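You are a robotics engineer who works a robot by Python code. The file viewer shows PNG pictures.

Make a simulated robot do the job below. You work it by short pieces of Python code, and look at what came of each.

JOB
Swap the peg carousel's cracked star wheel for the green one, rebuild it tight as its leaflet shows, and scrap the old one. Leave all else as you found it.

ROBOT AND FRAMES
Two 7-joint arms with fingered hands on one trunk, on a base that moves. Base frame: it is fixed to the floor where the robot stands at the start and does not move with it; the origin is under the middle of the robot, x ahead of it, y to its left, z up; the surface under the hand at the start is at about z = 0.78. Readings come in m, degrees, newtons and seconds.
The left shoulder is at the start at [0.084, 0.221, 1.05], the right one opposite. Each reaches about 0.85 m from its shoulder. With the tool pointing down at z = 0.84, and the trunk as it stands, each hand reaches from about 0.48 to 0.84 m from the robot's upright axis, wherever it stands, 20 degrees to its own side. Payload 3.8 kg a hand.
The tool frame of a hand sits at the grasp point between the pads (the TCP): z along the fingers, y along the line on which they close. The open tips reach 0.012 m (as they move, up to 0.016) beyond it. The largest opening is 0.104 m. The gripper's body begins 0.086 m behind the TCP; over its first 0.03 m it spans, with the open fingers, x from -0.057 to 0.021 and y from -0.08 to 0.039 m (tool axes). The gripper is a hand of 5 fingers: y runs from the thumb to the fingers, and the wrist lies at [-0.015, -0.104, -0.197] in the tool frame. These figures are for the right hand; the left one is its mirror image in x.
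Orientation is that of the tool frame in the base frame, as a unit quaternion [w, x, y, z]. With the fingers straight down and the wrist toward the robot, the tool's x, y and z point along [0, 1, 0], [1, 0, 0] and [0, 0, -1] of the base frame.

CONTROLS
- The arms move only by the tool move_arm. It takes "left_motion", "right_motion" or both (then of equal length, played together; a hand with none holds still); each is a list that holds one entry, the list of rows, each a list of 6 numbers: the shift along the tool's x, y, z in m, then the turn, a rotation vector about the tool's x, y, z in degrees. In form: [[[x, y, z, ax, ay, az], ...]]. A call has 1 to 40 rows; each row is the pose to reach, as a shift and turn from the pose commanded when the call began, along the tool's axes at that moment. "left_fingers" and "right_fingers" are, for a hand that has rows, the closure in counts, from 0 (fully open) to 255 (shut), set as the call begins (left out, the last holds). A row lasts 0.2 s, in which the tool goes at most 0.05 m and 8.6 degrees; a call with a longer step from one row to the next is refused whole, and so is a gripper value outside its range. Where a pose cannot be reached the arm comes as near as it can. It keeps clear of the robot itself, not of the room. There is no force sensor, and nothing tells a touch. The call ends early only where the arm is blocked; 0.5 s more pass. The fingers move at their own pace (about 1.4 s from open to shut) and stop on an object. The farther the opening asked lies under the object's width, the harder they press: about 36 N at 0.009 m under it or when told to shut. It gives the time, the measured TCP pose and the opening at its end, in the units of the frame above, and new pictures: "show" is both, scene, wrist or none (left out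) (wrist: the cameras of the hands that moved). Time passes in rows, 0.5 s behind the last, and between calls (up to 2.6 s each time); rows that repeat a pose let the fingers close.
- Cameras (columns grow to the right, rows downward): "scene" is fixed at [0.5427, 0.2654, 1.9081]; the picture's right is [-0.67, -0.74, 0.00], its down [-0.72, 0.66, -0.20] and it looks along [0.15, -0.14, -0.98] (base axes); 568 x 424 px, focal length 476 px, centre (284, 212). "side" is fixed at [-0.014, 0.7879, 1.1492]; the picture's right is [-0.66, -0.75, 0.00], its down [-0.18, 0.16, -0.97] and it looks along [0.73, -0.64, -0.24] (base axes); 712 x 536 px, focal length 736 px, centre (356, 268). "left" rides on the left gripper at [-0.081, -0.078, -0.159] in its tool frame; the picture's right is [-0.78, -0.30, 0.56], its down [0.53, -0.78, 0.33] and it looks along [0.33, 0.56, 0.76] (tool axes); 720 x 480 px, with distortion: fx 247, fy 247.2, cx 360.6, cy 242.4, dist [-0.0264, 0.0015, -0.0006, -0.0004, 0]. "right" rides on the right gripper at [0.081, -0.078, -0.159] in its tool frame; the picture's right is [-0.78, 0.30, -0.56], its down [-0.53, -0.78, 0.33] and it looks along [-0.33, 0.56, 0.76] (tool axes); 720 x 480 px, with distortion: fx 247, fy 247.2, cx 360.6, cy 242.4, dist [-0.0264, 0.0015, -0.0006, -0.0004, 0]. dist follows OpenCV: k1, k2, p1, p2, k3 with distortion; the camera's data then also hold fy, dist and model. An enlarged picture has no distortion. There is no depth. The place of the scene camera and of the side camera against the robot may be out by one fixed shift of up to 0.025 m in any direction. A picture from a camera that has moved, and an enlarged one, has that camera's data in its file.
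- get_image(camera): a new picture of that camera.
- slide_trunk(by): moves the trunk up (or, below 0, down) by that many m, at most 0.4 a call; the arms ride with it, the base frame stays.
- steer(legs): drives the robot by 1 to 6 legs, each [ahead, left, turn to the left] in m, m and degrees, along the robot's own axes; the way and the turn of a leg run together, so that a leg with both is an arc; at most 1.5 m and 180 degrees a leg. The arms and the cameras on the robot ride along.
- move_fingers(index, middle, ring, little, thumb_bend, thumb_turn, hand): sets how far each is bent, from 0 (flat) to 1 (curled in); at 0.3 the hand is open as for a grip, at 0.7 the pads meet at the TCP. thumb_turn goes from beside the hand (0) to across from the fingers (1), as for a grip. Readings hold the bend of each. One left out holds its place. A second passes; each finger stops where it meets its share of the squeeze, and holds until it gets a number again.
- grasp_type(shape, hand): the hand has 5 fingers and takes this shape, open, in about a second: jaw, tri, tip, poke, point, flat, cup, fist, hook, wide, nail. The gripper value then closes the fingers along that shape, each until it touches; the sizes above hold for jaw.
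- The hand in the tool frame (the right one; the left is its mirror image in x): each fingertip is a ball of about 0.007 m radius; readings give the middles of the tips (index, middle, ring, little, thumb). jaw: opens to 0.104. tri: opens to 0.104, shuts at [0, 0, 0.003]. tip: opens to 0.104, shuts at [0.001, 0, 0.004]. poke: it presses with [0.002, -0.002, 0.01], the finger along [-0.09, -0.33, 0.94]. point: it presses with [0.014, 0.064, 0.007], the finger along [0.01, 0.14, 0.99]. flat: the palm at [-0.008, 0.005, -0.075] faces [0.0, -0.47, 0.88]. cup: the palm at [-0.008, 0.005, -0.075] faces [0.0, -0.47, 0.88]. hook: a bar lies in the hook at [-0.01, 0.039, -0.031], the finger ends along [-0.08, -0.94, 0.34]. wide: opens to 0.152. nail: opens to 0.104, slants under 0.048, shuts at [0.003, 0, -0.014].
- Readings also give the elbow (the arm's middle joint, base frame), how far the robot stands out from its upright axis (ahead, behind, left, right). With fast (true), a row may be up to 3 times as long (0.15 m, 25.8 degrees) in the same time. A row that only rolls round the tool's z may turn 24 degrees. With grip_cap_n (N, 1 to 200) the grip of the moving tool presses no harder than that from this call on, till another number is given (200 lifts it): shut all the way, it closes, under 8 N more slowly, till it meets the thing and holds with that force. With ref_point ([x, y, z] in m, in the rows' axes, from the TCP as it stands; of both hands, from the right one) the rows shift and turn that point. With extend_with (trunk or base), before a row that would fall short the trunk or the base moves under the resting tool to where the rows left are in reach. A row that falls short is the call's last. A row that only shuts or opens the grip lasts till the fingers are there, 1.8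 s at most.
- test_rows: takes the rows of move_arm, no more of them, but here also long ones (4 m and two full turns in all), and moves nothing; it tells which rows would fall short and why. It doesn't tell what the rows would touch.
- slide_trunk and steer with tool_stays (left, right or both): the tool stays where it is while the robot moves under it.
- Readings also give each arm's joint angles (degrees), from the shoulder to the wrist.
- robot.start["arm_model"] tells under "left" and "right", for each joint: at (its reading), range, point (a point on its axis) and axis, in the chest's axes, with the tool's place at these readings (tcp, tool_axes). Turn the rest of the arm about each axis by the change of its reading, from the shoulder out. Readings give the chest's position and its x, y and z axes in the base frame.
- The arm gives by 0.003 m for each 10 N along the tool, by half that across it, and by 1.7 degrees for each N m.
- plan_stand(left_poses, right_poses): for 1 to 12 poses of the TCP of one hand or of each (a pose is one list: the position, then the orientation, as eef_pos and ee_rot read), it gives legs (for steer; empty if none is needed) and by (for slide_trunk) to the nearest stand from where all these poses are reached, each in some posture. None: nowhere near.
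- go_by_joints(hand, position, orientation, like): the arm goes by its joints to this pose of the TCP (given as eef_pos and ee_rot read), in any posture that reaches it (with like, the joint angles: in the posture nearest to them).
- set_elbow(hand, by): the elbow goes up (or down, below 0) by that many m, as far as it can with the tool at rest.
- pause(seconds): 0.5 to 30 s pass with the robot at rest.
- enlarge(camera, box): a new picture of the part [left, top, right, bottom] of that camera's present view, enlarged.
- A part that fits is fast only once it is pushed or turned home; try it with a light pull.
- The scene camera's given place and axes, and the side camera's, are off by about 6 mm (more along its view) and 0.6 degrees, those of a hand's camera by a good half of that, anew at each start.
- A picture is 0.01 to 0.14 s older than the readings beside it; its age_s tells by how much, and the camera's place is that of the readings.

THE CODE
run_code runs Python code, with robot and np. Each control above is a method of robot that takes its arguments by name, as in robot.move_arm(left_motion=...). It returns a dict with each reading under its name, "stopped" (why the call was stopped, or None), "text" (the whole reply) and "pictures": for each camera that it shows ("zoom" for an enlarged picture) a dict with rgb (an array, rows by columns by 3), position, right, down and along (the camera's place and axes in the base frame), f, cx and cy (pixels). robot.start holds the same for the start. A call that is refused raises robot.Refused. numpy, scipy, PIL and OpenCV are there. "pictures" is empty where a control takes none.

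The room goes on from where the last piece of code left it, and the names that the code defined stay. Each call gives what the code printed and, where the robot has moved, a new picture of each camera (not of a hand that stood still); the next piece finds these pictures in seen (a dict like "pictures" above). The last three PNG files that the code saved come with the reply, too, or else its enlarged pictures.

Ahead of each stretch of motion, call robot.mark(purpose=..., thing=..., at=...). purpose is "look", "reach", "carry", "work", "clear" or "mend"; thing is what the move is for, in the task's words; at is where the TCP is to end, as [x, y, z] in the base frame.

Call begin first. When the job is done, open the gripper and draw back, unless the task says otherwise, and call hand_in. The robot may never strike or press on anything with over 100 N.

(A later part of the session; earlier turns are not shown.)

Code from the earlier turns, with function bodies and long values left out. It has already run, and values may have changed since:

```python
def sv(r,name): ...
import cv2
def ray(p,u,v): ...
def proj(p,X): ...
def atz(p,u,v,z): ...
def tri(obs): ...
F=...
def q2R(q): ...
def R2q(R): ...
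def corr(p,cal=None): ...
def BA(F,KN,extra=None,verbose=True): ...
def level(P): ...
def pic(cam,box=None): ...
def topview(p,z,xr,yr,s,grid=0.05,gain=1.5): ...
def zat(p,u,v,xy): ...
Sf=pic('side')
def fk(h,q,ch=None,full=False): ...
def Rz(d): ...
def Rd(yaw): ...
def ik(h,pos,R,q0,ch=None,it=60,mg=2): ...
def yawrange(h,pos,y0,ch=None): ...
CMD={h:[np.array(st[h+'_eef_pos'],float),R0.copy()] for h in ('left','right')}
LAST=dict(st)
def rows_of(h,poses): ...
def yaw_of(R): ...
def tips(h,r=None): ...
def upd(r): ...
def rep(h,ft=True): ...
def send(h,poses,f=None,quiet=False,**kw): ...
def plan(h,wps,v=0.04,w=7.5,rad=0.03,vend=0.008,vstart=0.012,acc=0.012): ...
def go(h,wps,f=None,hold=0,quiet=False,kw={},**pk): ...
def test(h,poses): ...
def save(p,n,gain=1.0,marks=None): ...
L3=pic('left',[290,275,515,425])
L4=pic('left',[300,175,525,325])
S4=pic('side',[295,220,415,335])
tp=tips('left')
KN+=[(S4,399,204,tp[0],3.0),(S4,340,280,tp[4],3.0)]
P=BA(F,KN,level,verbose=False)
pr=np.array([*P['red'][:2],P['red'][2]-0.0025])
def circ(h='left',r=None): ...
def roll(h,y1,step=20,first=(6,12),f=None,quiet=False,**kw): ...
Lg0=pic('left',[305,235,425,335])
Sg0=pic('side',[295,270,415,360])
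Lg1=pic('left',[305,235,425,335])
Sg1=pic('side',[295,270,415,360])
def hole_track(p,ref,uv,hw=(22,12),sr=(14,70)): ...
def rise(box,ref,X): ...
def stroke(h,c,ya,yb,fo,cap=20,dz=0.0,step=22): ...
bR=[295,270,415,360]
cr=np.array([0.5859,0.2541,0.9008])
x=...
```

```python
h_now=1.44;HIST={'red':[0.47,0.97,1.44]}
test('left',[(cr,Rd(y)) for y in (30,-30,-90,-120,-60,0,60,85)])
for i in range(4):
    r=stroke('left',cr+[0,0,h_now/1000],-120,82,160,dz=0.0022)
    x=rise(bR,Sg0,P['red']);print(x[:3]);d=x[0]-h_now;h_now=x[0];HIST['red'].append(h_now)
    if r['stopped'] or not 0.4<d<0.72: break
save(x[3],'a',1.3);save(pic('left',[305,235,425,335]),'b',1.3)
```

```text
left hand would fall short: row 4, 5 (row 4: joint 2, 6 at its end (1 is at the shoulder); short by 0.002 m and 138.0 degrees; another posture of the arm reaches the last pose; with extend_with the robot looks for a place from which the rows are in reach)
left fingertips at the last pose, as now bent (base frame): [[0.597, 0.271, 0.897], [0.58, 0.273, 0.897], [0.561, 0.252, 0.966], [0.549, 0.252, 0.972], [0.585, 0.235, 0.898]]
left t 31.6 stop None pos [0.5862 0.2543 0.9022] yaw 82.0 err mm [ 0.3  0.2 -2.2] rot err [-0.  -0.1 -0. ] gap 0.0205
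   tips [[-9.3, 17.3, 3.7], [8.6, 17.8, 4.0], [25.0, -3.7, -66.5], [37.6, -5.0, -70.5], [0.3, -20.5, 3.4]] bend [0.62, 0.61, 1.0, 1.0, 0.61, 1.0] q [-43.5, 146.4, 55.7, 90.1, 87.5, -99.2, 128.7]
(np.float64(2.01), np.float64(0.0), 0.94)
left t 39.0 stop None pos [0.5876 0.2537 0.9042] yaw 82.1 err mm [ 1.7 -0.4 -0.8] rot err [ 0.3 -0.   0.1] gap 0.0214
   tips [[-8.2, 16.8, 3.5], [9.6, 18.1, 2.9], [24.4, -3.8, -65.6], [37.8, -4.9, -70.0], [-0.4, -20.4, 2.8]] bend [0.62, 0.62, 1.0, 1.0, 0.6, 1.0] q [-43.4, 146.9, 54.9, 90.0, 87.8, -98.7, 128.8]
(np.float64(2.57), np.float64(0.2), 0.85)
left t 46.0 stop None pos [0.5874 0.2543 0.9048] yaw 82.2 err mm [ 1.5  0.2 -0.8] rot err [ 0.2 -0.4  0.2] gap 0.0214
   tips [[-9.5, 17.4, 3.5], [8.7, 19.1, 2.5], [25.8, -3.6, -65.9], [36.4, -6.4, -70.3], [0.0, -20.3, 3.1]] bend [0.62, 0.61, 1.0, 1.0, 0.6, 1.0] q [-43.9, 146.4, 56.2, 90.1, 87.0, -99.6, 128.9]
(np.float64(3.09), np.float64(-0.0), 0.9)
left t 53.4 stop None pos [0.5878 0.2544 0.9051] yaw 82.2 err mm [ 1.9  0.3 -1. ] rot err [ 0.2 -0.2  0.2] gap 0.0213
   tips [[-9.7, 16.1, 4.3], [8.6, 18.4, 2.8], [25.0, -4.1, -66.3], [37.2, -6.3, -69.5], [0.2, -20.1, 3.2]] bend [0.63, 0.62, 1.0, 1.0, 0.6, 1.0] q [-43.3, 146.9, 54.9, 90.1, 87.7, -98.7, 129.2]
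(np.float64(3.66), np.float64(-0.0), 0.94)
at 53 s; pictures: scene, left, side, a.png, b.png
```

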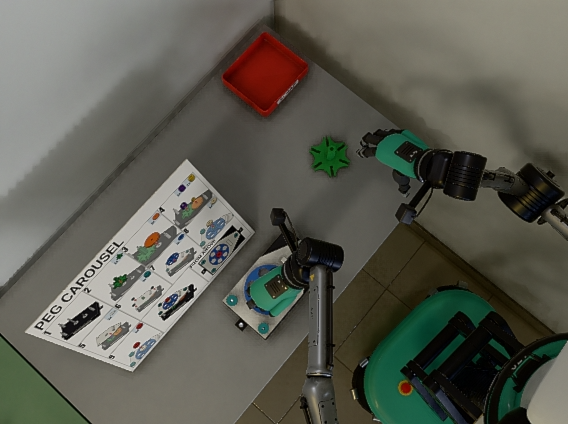

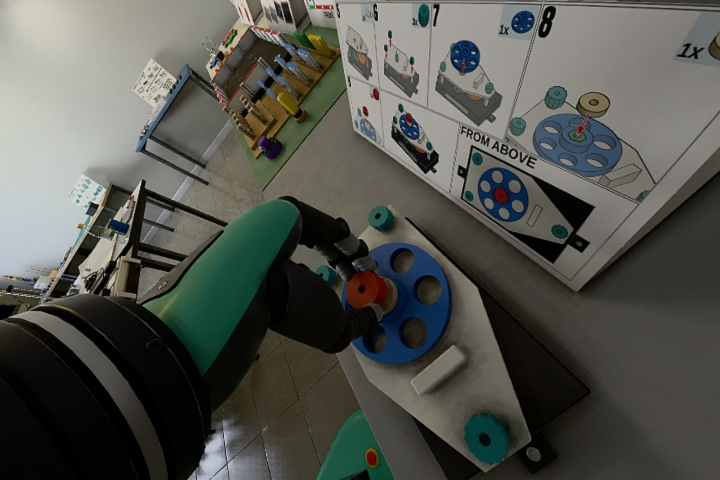

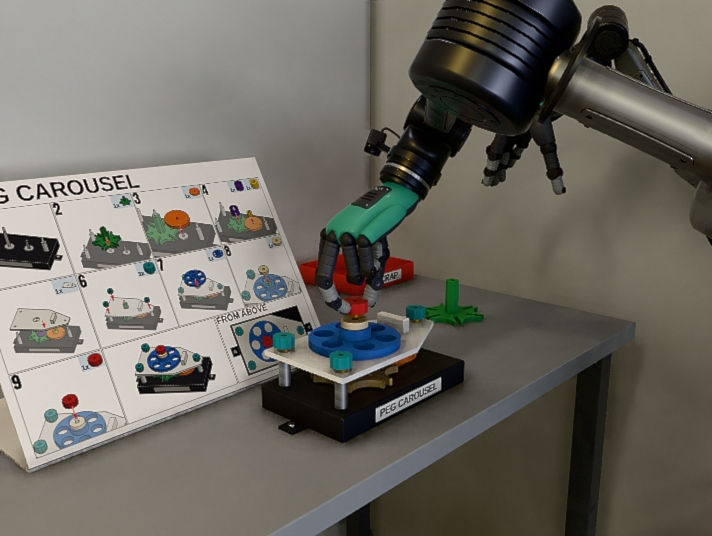

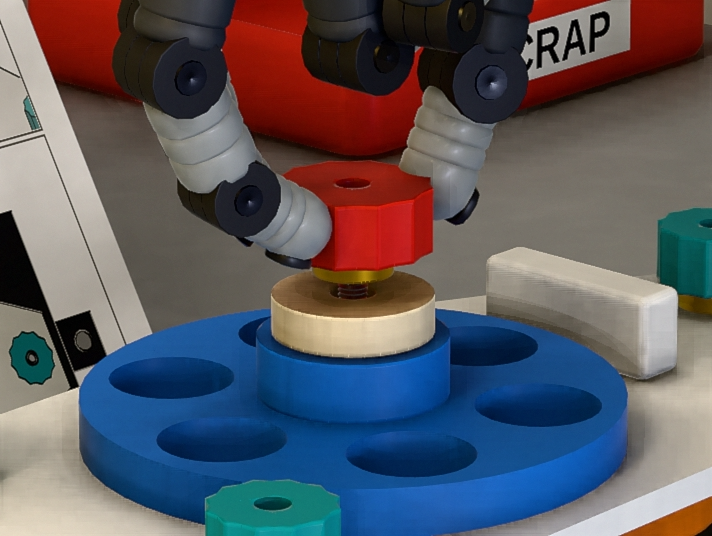

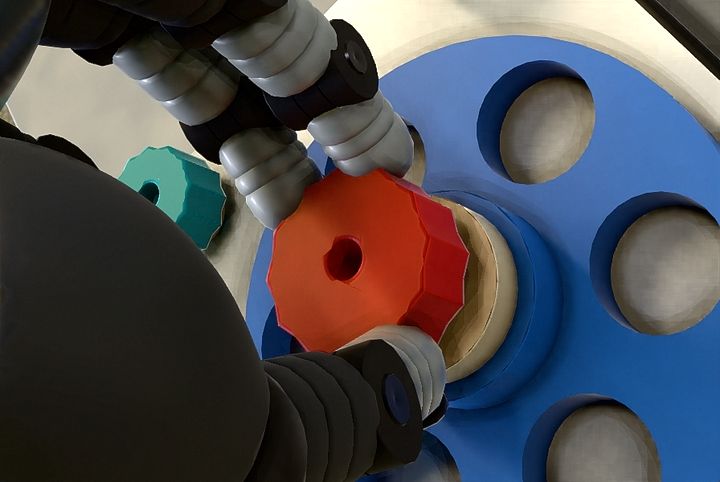

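```python
for i in range(5):
    r=stroke('left',cr+[0,0,h_now/1000],-120,82,160,dz=0.0022)
    x=rise(bR,Sg0,P['red']);print(x[:3]);d=x[0]-h_now;h_now=x[0];HIST['red'].append(h_now)
    if r['stopped'] or not 0.45<d<0.68: break
save(x[3],'a',1.3);save(pic('left',[305,235,425,335]),'b',1.3)
```

```text
left t 60.5 stop None pos [0.5866 0.253  0.907 ] yaw 82.1 err mm [ 0.7 -1.1  0.3] rot err [-0.  -0.3  0.1] gap 0.0222
   tips [[-7.8, 17.8, 2.5], [8.8, 18.3, 3.0], [25.6, -4.7, -66.0], [36.5, -4.8, -71.1], [0.1, -20.1, 2.9]] bend [0.62, 0.62, 1.0, 1.0, 0.6, 1.0] q [-44.5, 146.2, 56.5, 90.0, 86.7, -99.4, 128.7]
(np.float64(5.91), np.float64(-3.5), 0.88)
at 60 s; pictures: scene, side, a.png, b.png
```

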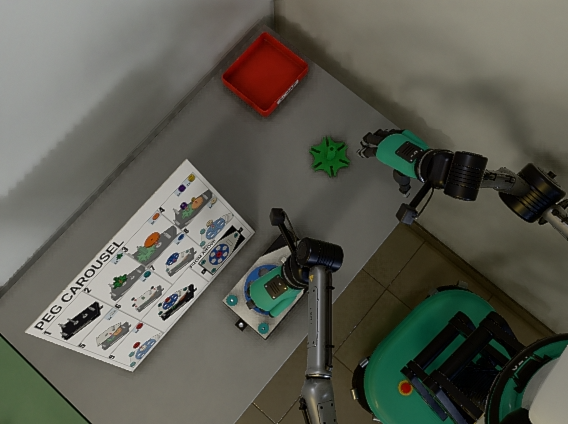

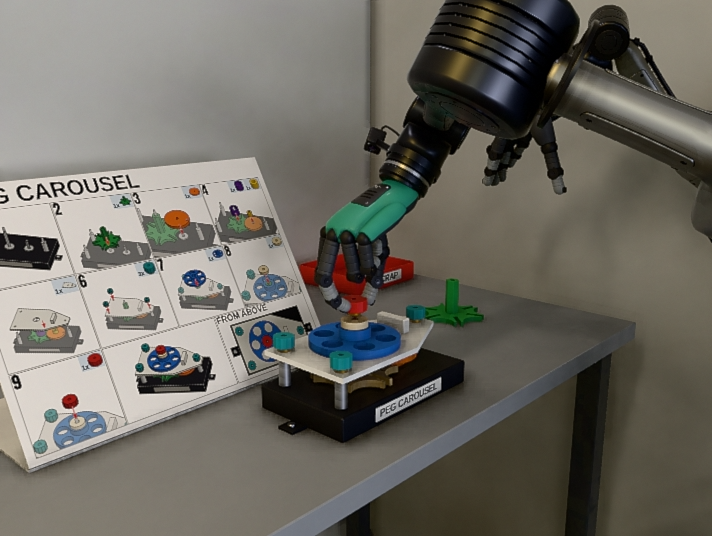

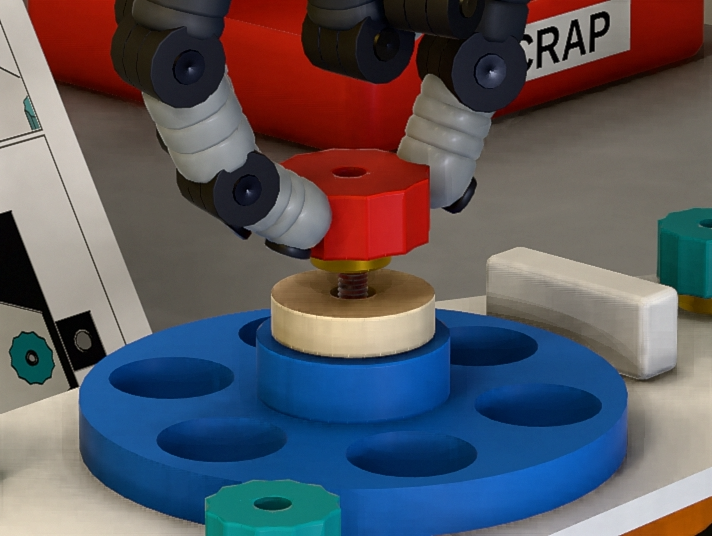

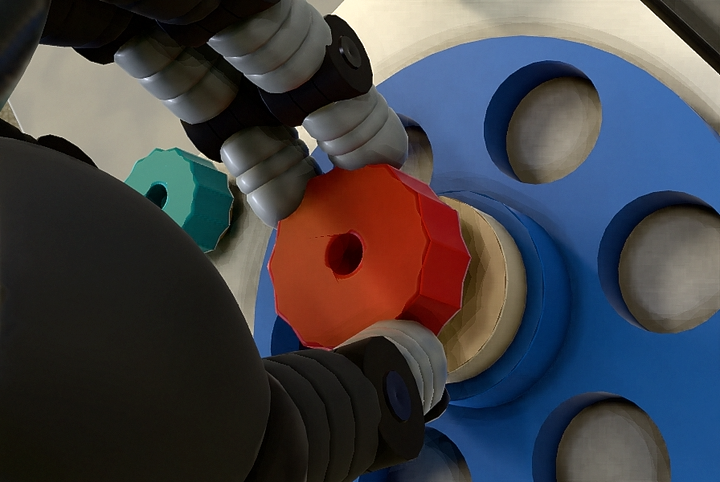

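```python
Lred=pic('left',[305,235,425,335]); REDREF=dict(cmd=CMD['left'][0].copy(),rise=5.91)
ax=(P['A']+P['B'])/2-P['C'];ax[2]=0;ax/=np.linalg.norm(ax);U=ax;W=np.array([U[1],-U[0],0]);O=np.array([*P['red'][:2],0]);TH=np.degrees(np.arctan2(W[1],W[0]))
print(U,W,TH)
def uw(u,w,z): return O+u*U+w*W+[0,0,z]
def to_uw(X): d=np.asarray(X)-O; return np.array([d@U,d@W,d[2]])
for k in ('A','B','C','plNL','plFL','plRn','plRf','green'): print(k,to_uw(P[k]))
H=np.array([0.594,0.1855,0.868]);print(to_uw(H))
q=LAST['right_joint angles']
for nm,p,y in (('handle',H,TH+90),('handle up',H+[0,0,.07],TH+90),('park',uw(-0.36,-0.045,0.80),TH+90),('stud',uw(0,0,0.87),45),('stud up',uw(0,0,0.96),45),('green',P['green'],20),('old',np.array([0.73,0.07,0.84]),30)):
    q,e=ik('right',p,Rd(y),q,it=200);print(nm,np.round(q),round(e*1000,1))
test('right',[(H+[0,-0.1,0.1],Rd(50)),(H+[0,0,0.05],Rd(TH+90)),(H,Rd(TH+90))])
test('right',[(uw(0,0,0.97),Rd(45)),(uw(0,0,0.87),Rd(45))])
```

```text
[-0.1171  0.9931  0.    ] [0.9931 0.1171 0.    ] 6.7219735594321195
A [0.0697 0.0446 0.8715]
B [ 0.0695 -0.0446  0.8715]
C [-0.1148 -0.      0.8715]
plNL [ 0.0844 -0.0621  0.8535]
plFL [0.085  0.0607 0.8535]
plRn [-0.13   -0.0173  0.8535]
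plRf [-0.1298  0.0179  0.8535]
green [-0.3425  0.1031  0.8432]
[-0.0694 -0.      0.868 ]
handle [ 95. -21. -42.  25.  71. -81. -60.] 0.1
handle up [113. -21. -87.  16. 124. -78. -61.] 0.9
park [ 99.  38. -91.  74. 121. -68. -69.] 0.0
stud [ 116.  -17. -107.   49.   97.  -48.   25.] 0.0
stud up [ 123.  -18. -100.   44.  102.  -57.   19.] 0.0
green [ 117.   20. -114.   63.   94.  -43.   26.] 0.1
old [ 109.   -4. -108.   36.  101.  -47.   11.] 0.0
every row is in reach
right fingertips at the last pose, as now bent (base frame): [[0.58, 0.242, 0.865], [0.597, 0.245, 0.864], [0.614, 0.247, 0.868], [0.629, 0.247, 0.887], [0.6, 0.127, 0.866]]
right hand would fall short: row 1, 2 (row 1: the arm would meet the other arm; short by 0.149 m and 21.0 degrees; no clear posture reaches the last pose from here; it does with the base 0.1 m ahead and 0.0 to the left; it does with the tool turned by [11.0, -11.0, 0.0] degrees about the base axes; with extend_with the robot looks for a place from which the rows are in reach)
right fingertips at the last pose, as now bent (base frame): [[0.622, 0.299, 0.867], [0.635, 0.288, 0.866], [0.647, 0.276, 0.87], [0.656, 0.264, 0.889], [0.543, 0.213, 0.868]]
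at 60 s; pictures: scene, side, 076_zoom.png
```

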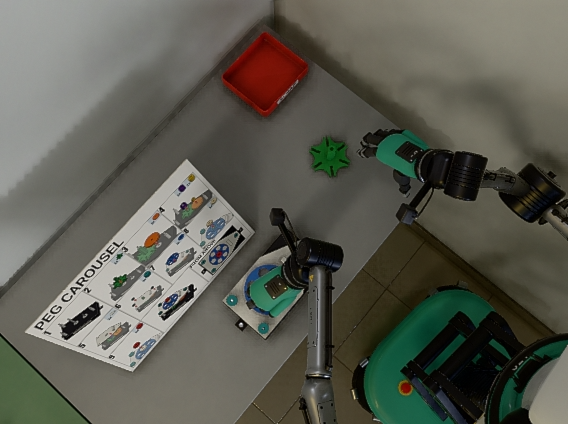

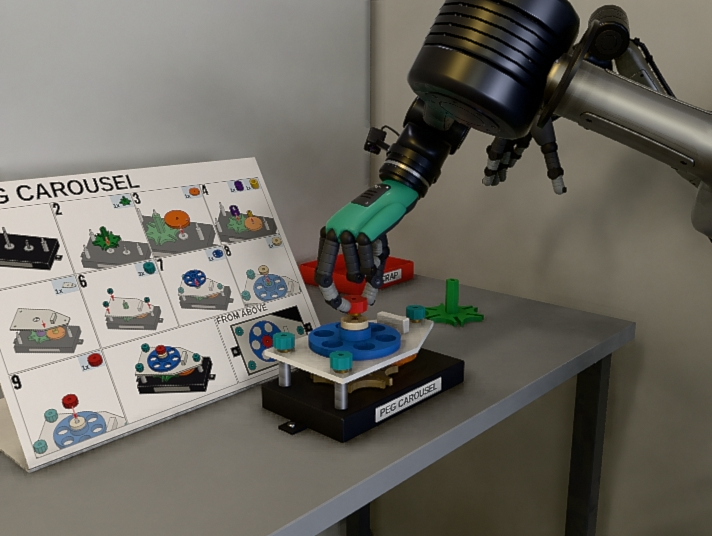

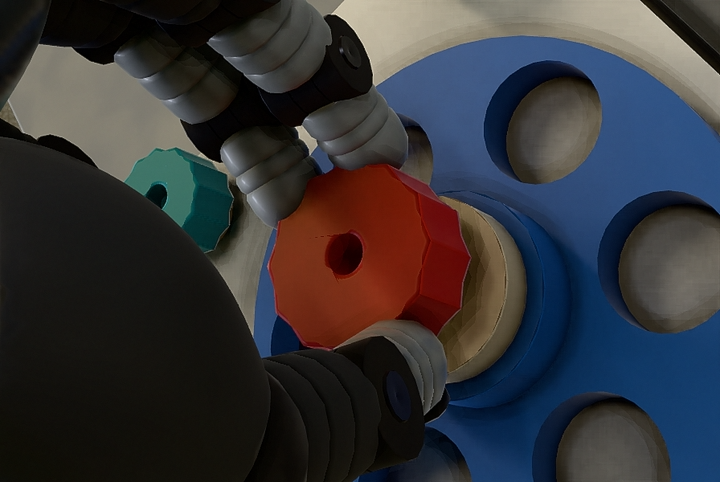

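```python
ZT=0.783
SL={'red':uw(0.175,0.04,0.8010)}
p=CMD['left'][0];d=SL['red']
robot.mark(purpose='carry',thing='red nut',at=d.tolist())
r=go('left',[(p+[0,0,0.03],80,0.012),([*((p+d)/2)[:2],0.945],50),(d+[0,0,0.06],25),(d,20,0.02)],vstart=0.005,vend=0.004,rad=0.025)
Sa=pic('side',bR);save(Sa,'a',1.3)
uv=proj(corr(Sf),d);print(uv)
Sb=pic('side',[uv[0]-60,uv[1]-50,uv[0]+60,uv[1]+40]);save(Sb,'b',1.3)
save(pic('left',[305,235,425,335]),'c',1.3)
```

```text
left t 63.8 stop None pos [0.6064 0.4344 0.8007] yaw 20.0 err mm [ 1.2  1.5 -0.3] rot err [-0.3 -0.2 -0. ] gap 0.0225
   tips [[-7.8, 17.8, 2.5], [9.6, 17.6, 3.0], [25.6, -4.7, -66.0], [36.5, -4.8, -71.1], [-0.5, -18.4, 3.5]] bend [0.62, 0.62, 1.0, 1.0, 0.61, 1.0] q [-44.2, 109.2, 44.6, 95.2, 67.7, -47.2, 55.3]
[213.3322 424.6696]
at 64 s; pictures: scene, left, side, a.png, b.png, c.png
```

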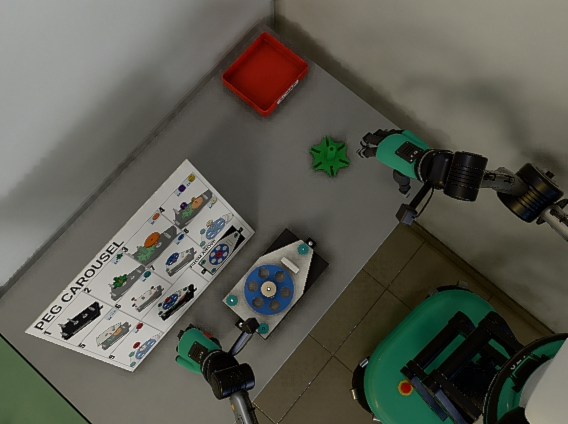

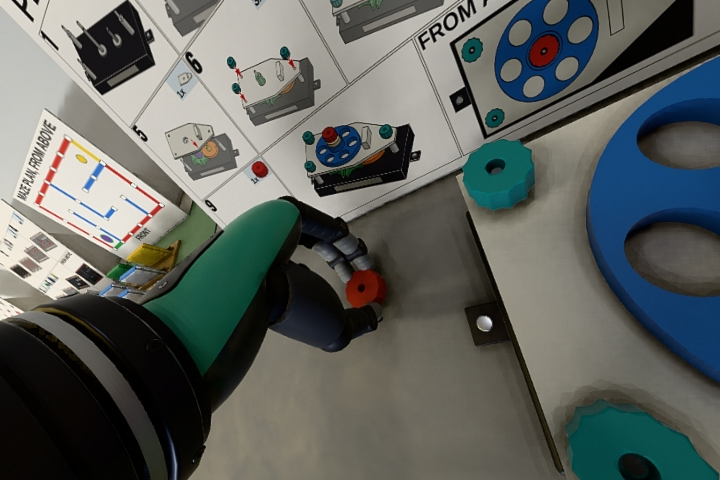

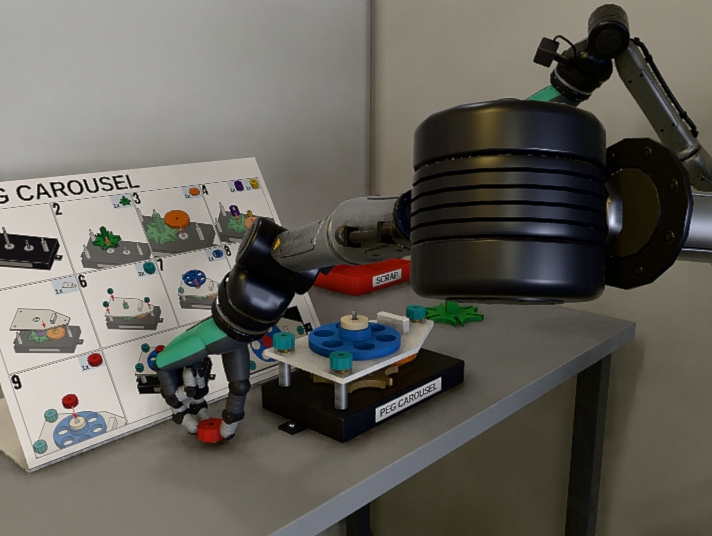

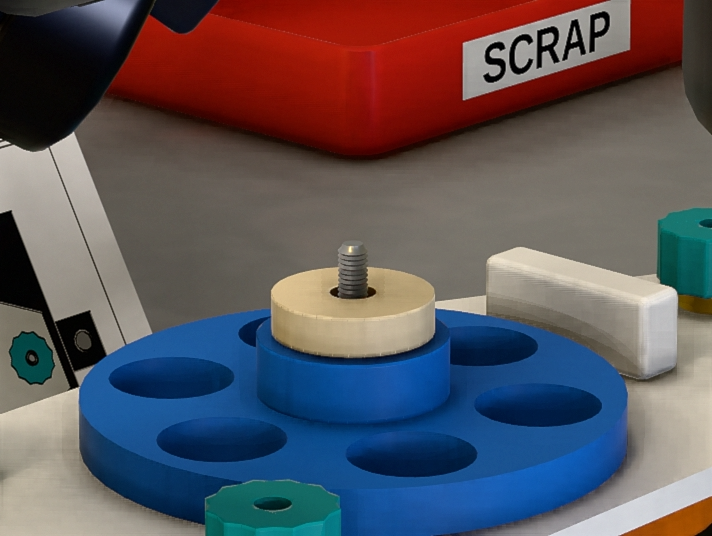

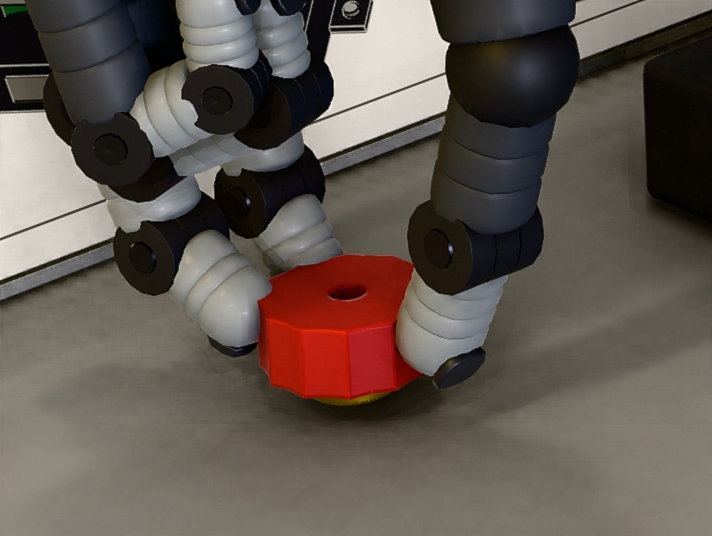

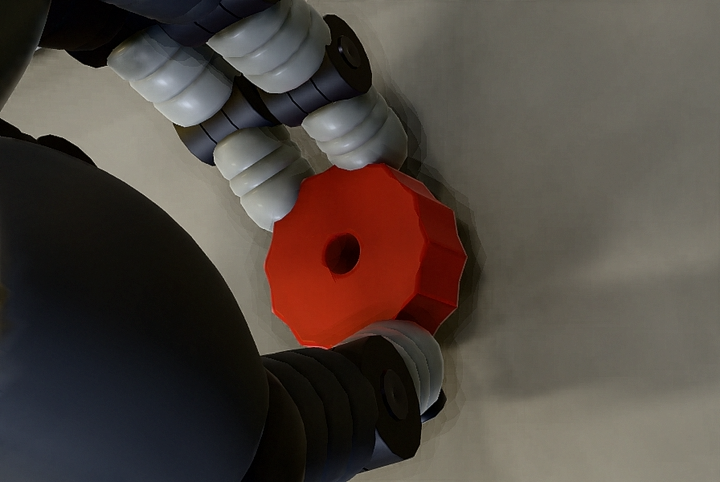

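```python
def T2v(*obs): 
    X,e=tri([(corr(p),u,v) for p,u,v in obs]); return X,e
bL=[305,235,425,335]
La=pic('left',bL)
print('nut top',T2v((Sb,347,292),(La,342,254)))
print('stud tip z',zat(Sa,353,243,P['red']),'washer top',zat(Sa,353,293,P['red']),zat(Sa,271,293,P['red']),zat(Sa,435,293,P['red']),'washer bottom',zat(Sa,271,331,P['red']),'hub',zat(Sa,258,331,P['red']),zat(Sa,450,331,P['red']))
PARK={'red':T2v((Sb,347,292),(La,342,254))[0]}
robot.mark(purpose='clear',thing='red nut',at=(CMD['left'][0]+[0,0,0.04]).tolist())
p=CMD['left'][0].copy()
r=send('left',[tuple(CMD['left'])],150,quiet=True)
wz=0.8756+0.0062+0.0035
g=np.array([0.5860,0.2540,wz])
robot.mark(purpose='reach',thing='washer',at=g.tolist())
r=go('left',[(p+[0,0,0.07],20),([*((p+g)/2)[:2],0.94],20),(g+[0,0,0.045],20),(g,20,0.015)],vend=0.005)
save(pic('side',bR),'a',1.3);save(pic('left',bL),'b',1.3)
```

```text
nut top (array([0.6058, 0.4355, 0.8028]), [0.9, 0.9])
stud tip z (np.float64(0.8938), np.float64(0.0003)) washer top (np.float64(0.8836), np.float64(0.0003)) (np.float64(0.8838), np.float64(-0.0157)) (np.float64(0.8837), np.float64(0.0162)) washer bottom (np.float64(0.876), np.float64(-0.0158)) hub (np.float64(0.876), np.float64(-0.0183)) (np.float64(0.876), np.float64(0.0192))
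left t 68.3 stop None pos [0.5857 0.2535 0.8862] yaw 20.0 err mm [-0.3 -0.5  0.9] rot err [-0.   0.2 -0. ] gap 0.0438
   tips [[-9.4, 28.8, 2.8], [8.8, 29.2, 4.6], [25.2, -7.4, -54.8], [35.3, -7.8, -62.3], [0.1, -30.8, 2.3]] bend [0.53, 0.53, 0.95, 0.96, 0.52, 1.0] q [-37.8, 124.5, 52.2, 111.0, 69.8, -66.4, 78.7]
at 68 s; pictures: scene, left, side, a.png, b.png
```

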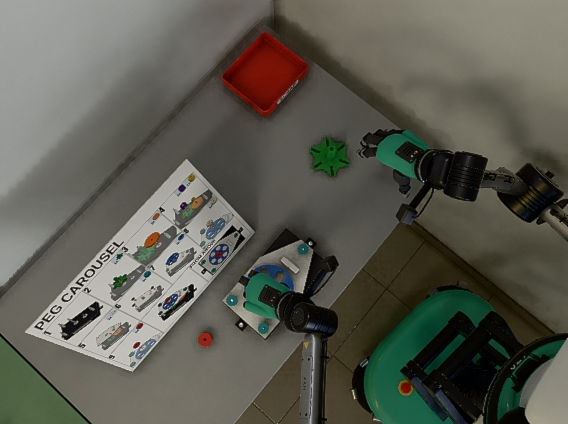

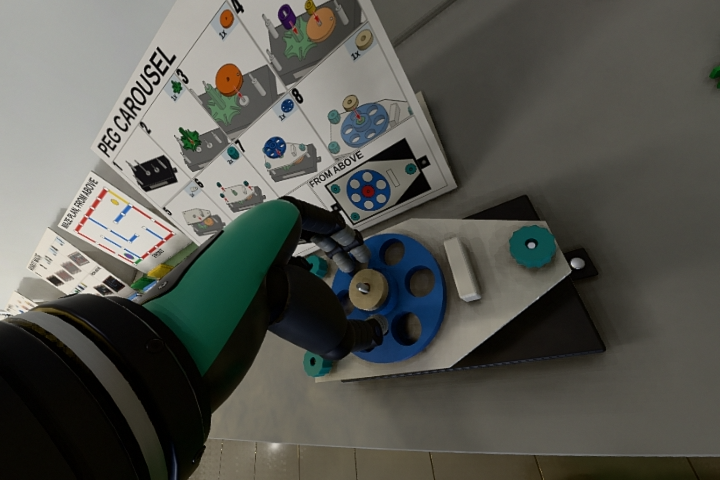

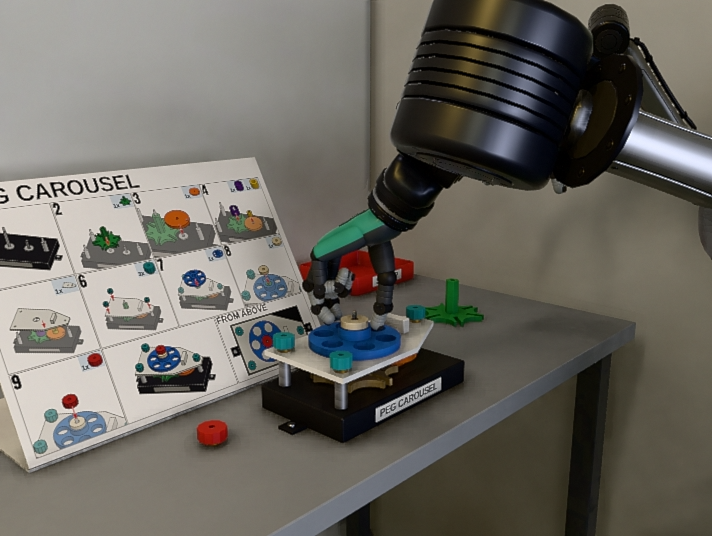

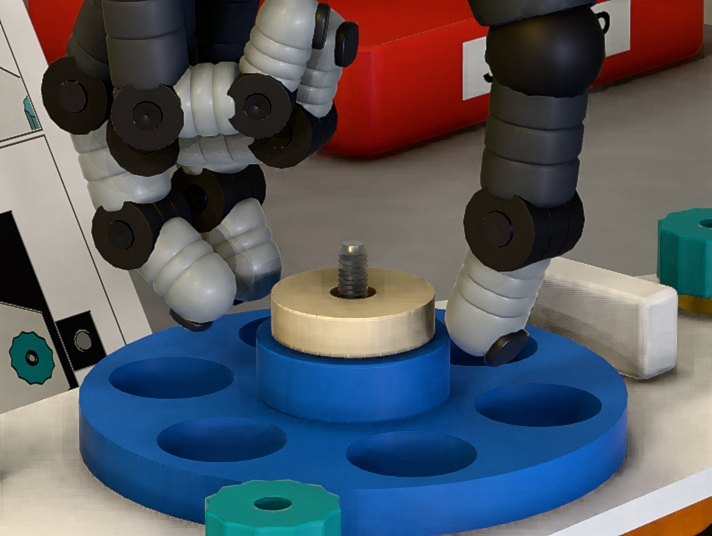

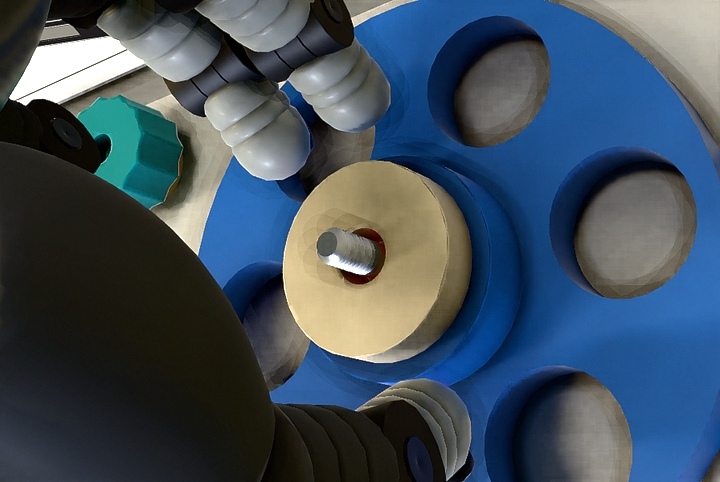

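```python
r=send('left',[tuple(CMD['left'])],255,grip_cap_n=10)
Lw0=pic('left',bL);Sw0=pic('side',bR);GW=CMD['left'][0].copy()
p=CMD['left'][0].copy()
robot.mark(purpose='carry',thing='washer',at=[0.606,0.435,0.813])
r=go('left',[(p+[0,0,0.03],20,0.012)],vstart=0.005,vend=0.01)
Lw1=pic('left',bL);Sw1=pic('side',bR)
save(Lw0,'a',1.3);save(Lw1,'b',1.3);save(Sw1,'c',1.3)
```

```text
left t 69.6 stop None pos [0.5861 0.2539 0.8865] yaw 20.0 err mm [ 0.1 -0.1  1.2] rot err [ 0.1  0.1 -0. ] gap 0.0271
   tips [[-8.9, 19.2, 3.4], [8.8, 17.9, 3.2], [25.2, -7.4, -54.8], [35.3, -7.8, -62.3], [0.1, -23.2, 3.5]] bend [0.61, 0.61, 0.95, 0.96, 0.58, 1.0] q [-37.8, 124.5, 52.2, 111.0, 69.8, -66.4, 78.6]
left t 70.8 stop None pos [0.585  0.2533 0.9143] yaw 20.0 err mm [-1.  -0.7 -1. ] rot err [ 0.   0.3 -0. ] gap 0.0266
   tips [[-8.3, 17.8, 3.8], [9.3, 17.5, 3.6], [25.4, -6.1, -63.7], [36.4, -7.4, -68.8], [-0.2, -23.2, 3.2]] bend [0.61, 0.62, 1.0, 1.0, 0.58, 1.0] q [-34.8, 124.6, 53.5, 110.3, 73.5, -68.8, 75.9]
at 71 s; pictures: scene, left, side, a.png, b.png, c.png
```

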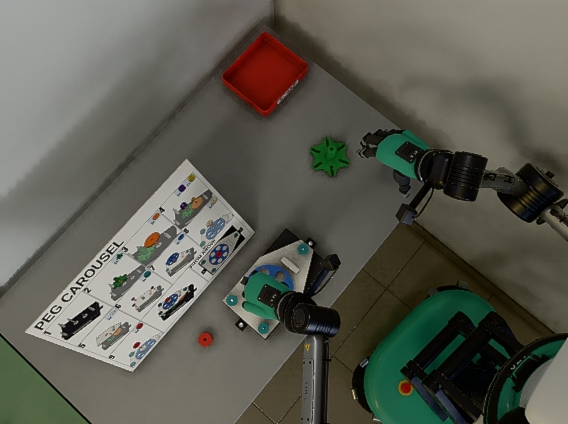

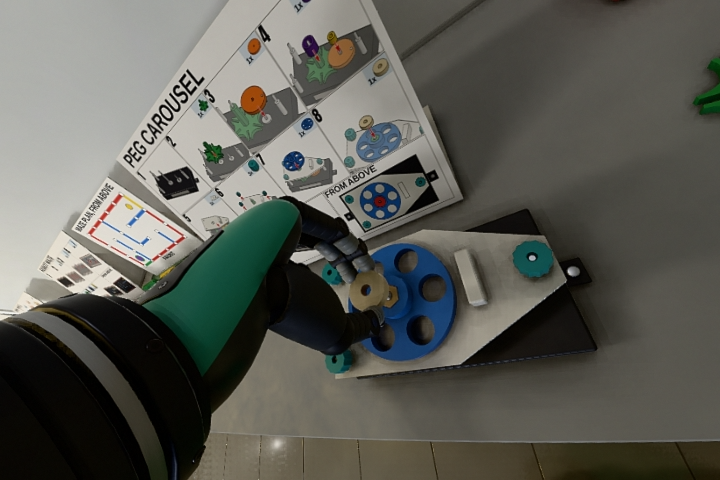

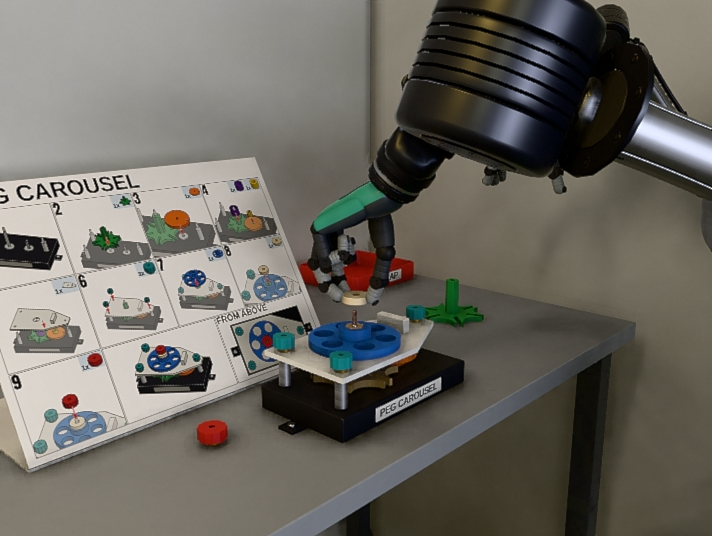

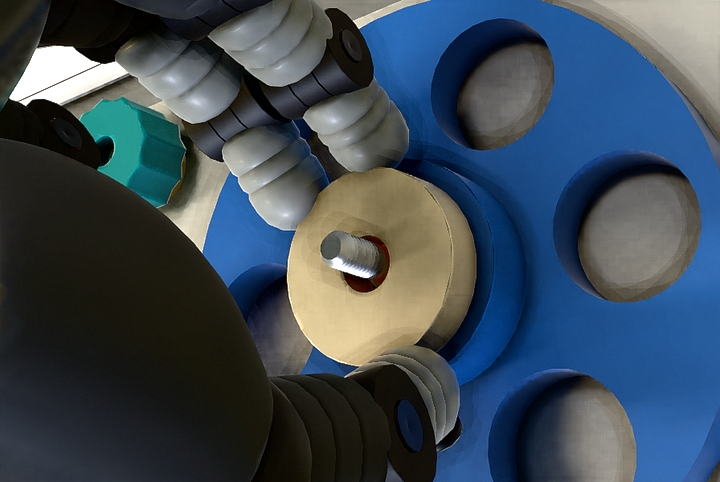

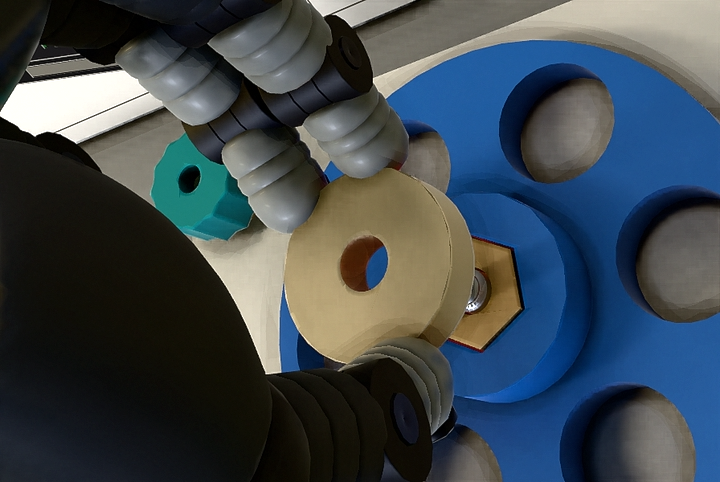

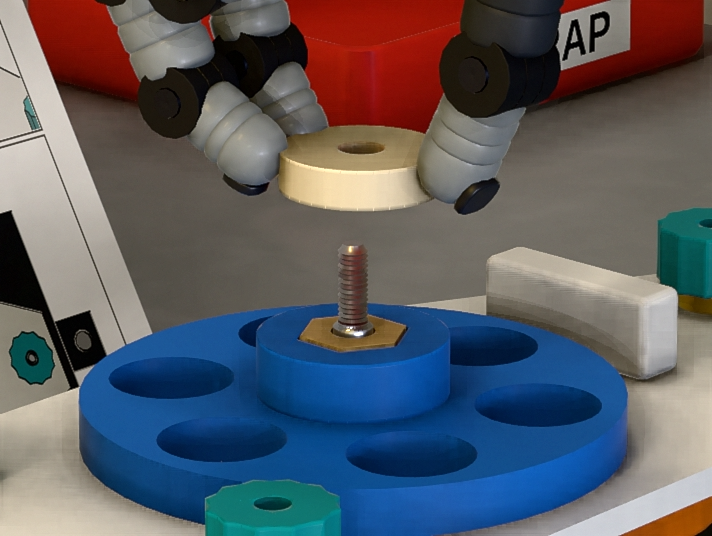

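```python
X,e=T2v((Sw1,360,148),(Lw1,363,263));off=X-CMD['left'][0];print(X,e,off)
Sb=pic('side',[153,375,273,465]);Tb=pic('scene',[160,305,256,377])
def blob(p,fn,near=None,minA=50):
    im=p['rgb'].astype(float);m=fn(im[...,0],im[...,1],im[...,2]).astype(np.uint8)
    m=cv2.morphologyEx(m,cv2.MORPH_OPEN,np.ones((3,3),np.uint8))
    n,lab,stt,cen=cv2.connectedComponentsWithStats(m);ids=[i for i in range(1,n) if stt[i,4]>minA]
    i=max(ids,key=lambda i:stt[i,4]) if near is None else min(ids,key=lambda i:np.linalg.norm(cen[i]-near))
    return lab==i,stt[i],cen[i]+0.5
isred=lambda r,g,b:(r>2.2*g)&(r>50)
m,s_,c_=blob(Sb,isred);print(s_,proj(corr(Sb),PARK['red']))
m,s2,c2=blob(Tb,isred);print(s2,proj(corr(Tb),PARK['red']-[0,0,.006]))
Xr,e=T2v((Sb,s_[0]+s_[2]/2,s_[1]+s_[3]/2),(Tb,s2[0]+s2[2]/2,s2[1]+s2[3]/2));print(Xr,e)
save(Sb,'a',1.3,[PARK['red']]);save(Tb,'b',1.3,[PARK['red']])
```

```text
[0.5853 0.2526 0.9127] [0.3, 0.3] [-0.0007 -0.0014 -0.0026]
[  259   269   185   147 22685] [342.9035 289.3176]
[ 225  161   87   85 5370] [265.4097 200.1445]
[0.6041 0.4357 0.7933] [0.4, 0.4]
at 71 s; pictures: a.png, b.png
```

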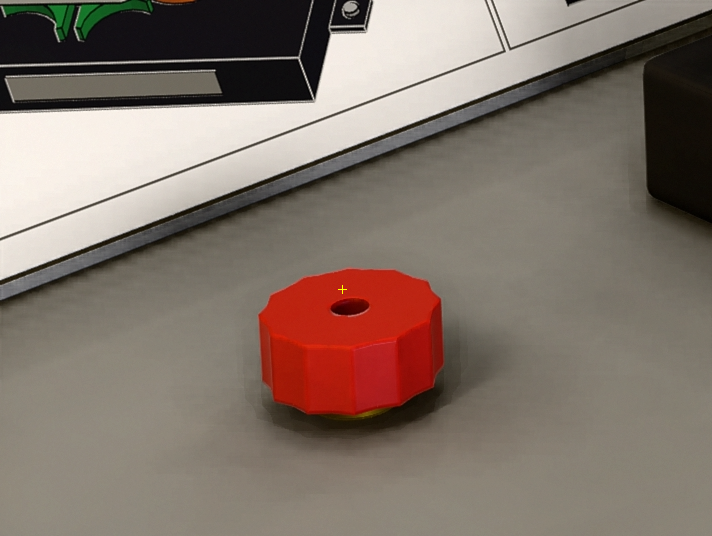

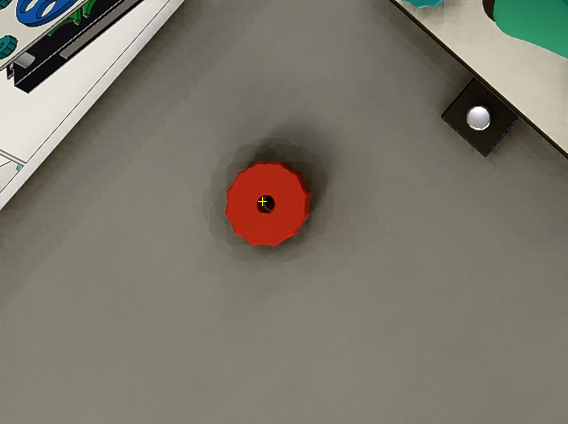

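```python
Xr,e=T2v((Sb,350,307),(Tb,266,204));print(Xr,e);PARK['red']=Xr;ZT=Xr[2]-0.0188
d=Xr+[0,0,0.008+0.0003]-off;d[1]-=0.0005;SL['washer']=d.copy()
p=CMD['left'][0].copy()
robot.mark(purpose='carry',thing='washer',at=d.tolist())
r=go('left',[([*((p+d)/2)[:2],0.93],20),(d+[0,0,0.06],20),(d,20,0.02)],vend=0.004,rad=0.03)
Sb=pic('side',[153,375,273,465]);La=pic('left',bL);save(Sb,'a',1.3);save(La,'b',1.3)
```

```text
[0.6042 0.4355 0.8   ] [0.3, 0.3]
left t 73.3 stop None pos [0.6043 0.4366 0.8114] yaw 20.0 err mm [-0.7  0.2  0.5] rot err [ 0.   0.3 -0. ] gap 0.0254
   tips [[-9.5, 18.3, 3.8], [8.2, 17.4, 3.1], [25.2, -5.6, -64.9], [36.8, -6.2, -69.8], [-0.1, -21.8, 2.8]] bend [0.62, 0.62, 1.0, 1.0, 0.58, 1.0] q [-43.8, 108.9, 45.4, 95.0, 68.4, -48.6, 53.9]
at 73 s; pictures: scene, left, side, a.png, b.png
```

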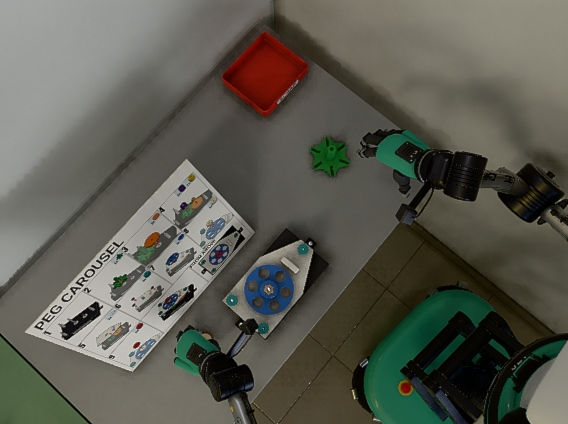

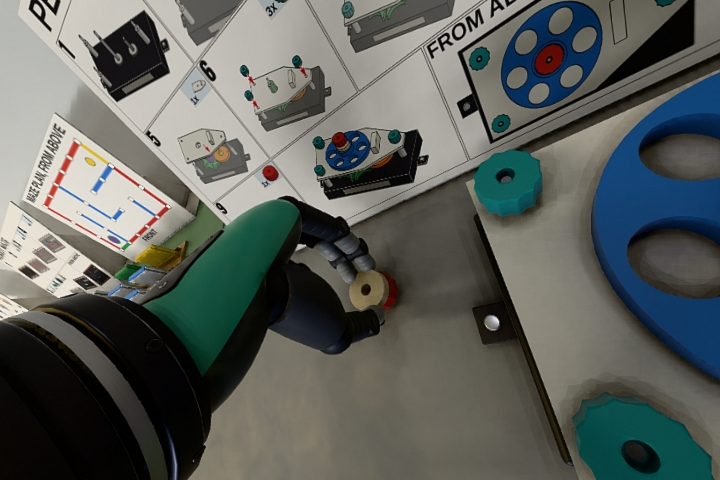

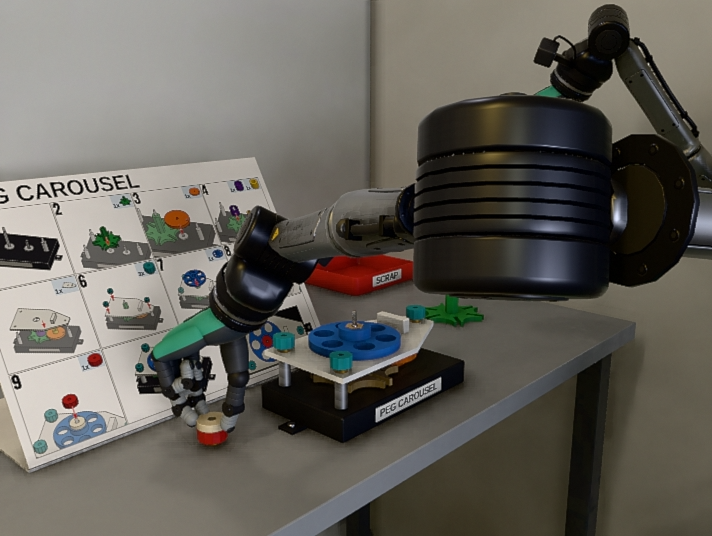

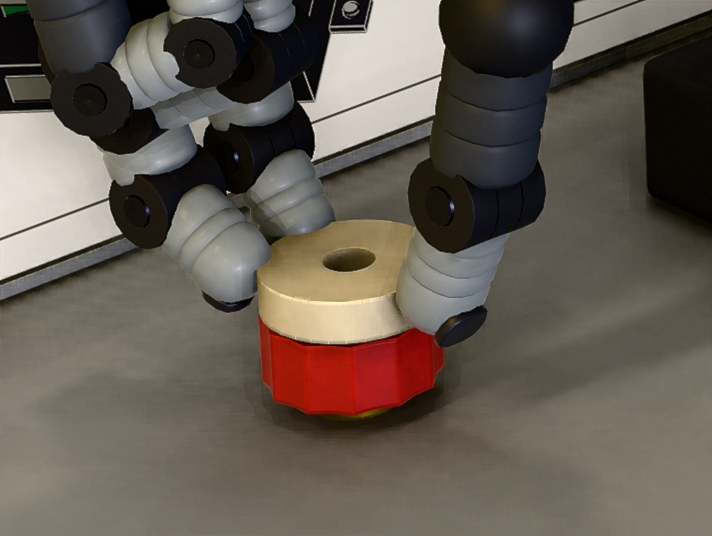

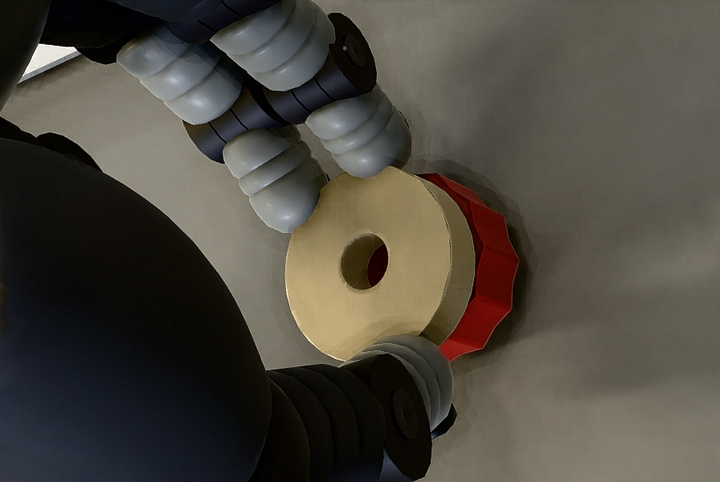

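```python
bT=[222,252,318,324]
Tblue0=pic('scene',bT);Sblue0=pic('side',bR)
p=CMD['left'][0].copy()
robot.mark(purpose='clear',thing='washer',at=(p+[0,0,0.04]).tolist())
r=send('left',[tuple(CMD['left'])],135,quiet=True)
CEN=np.array([0.5860,0.2540,0])
def ty(yaw): return Rd(yaw)[:,1]
g=CEN+[0,0,0.8758]+0.001*ty(20)
robot.mark(purpose='reach',thing='blue carousel disc',at=g.tolist())
r=go('left',[(p+[0,0,0.07],20),([*((p+g)/2)[:2],0.935],20),(g+[0,0,0.05],20),(g,20,0.015)],vend=0.005,quiet=True)
Lb00=pic('left',bL)
r=send('left',[tuple(CMD['left'])],255,grip_cap_n=20)
Lb0=pic('left',bL);GB=CMD['left'][0].copy()
save(Tblue0,'a',1.3);save(pic('side',bR),'b',1.3);save(Lb0,'c',1.3)
```

```text
left t 79.4 stop None pos [0.5884 0.2552 0.8758] yaw 20.0 err mm [1.5 0.9 0. ] rot err [ 0.1  0.1 -0. ] gap 0.0274
   tips [[-7.9, 19.5, 4.2], [9.2, 19.4, 4.2], [25.3, -6.9, -56.9], [36.1, -8.6, -63.9], [-0.4, -22.6, 3.1]] bend [0.61, 0.61, 0.96, 0.98, 0.59, 1.0] q [-38.0, 124.9, 50.8, 111.1, 69.0, -65.2, 79.7]
at 79 s; pictures: scene, left, side, a.png, b.png, c.png
```

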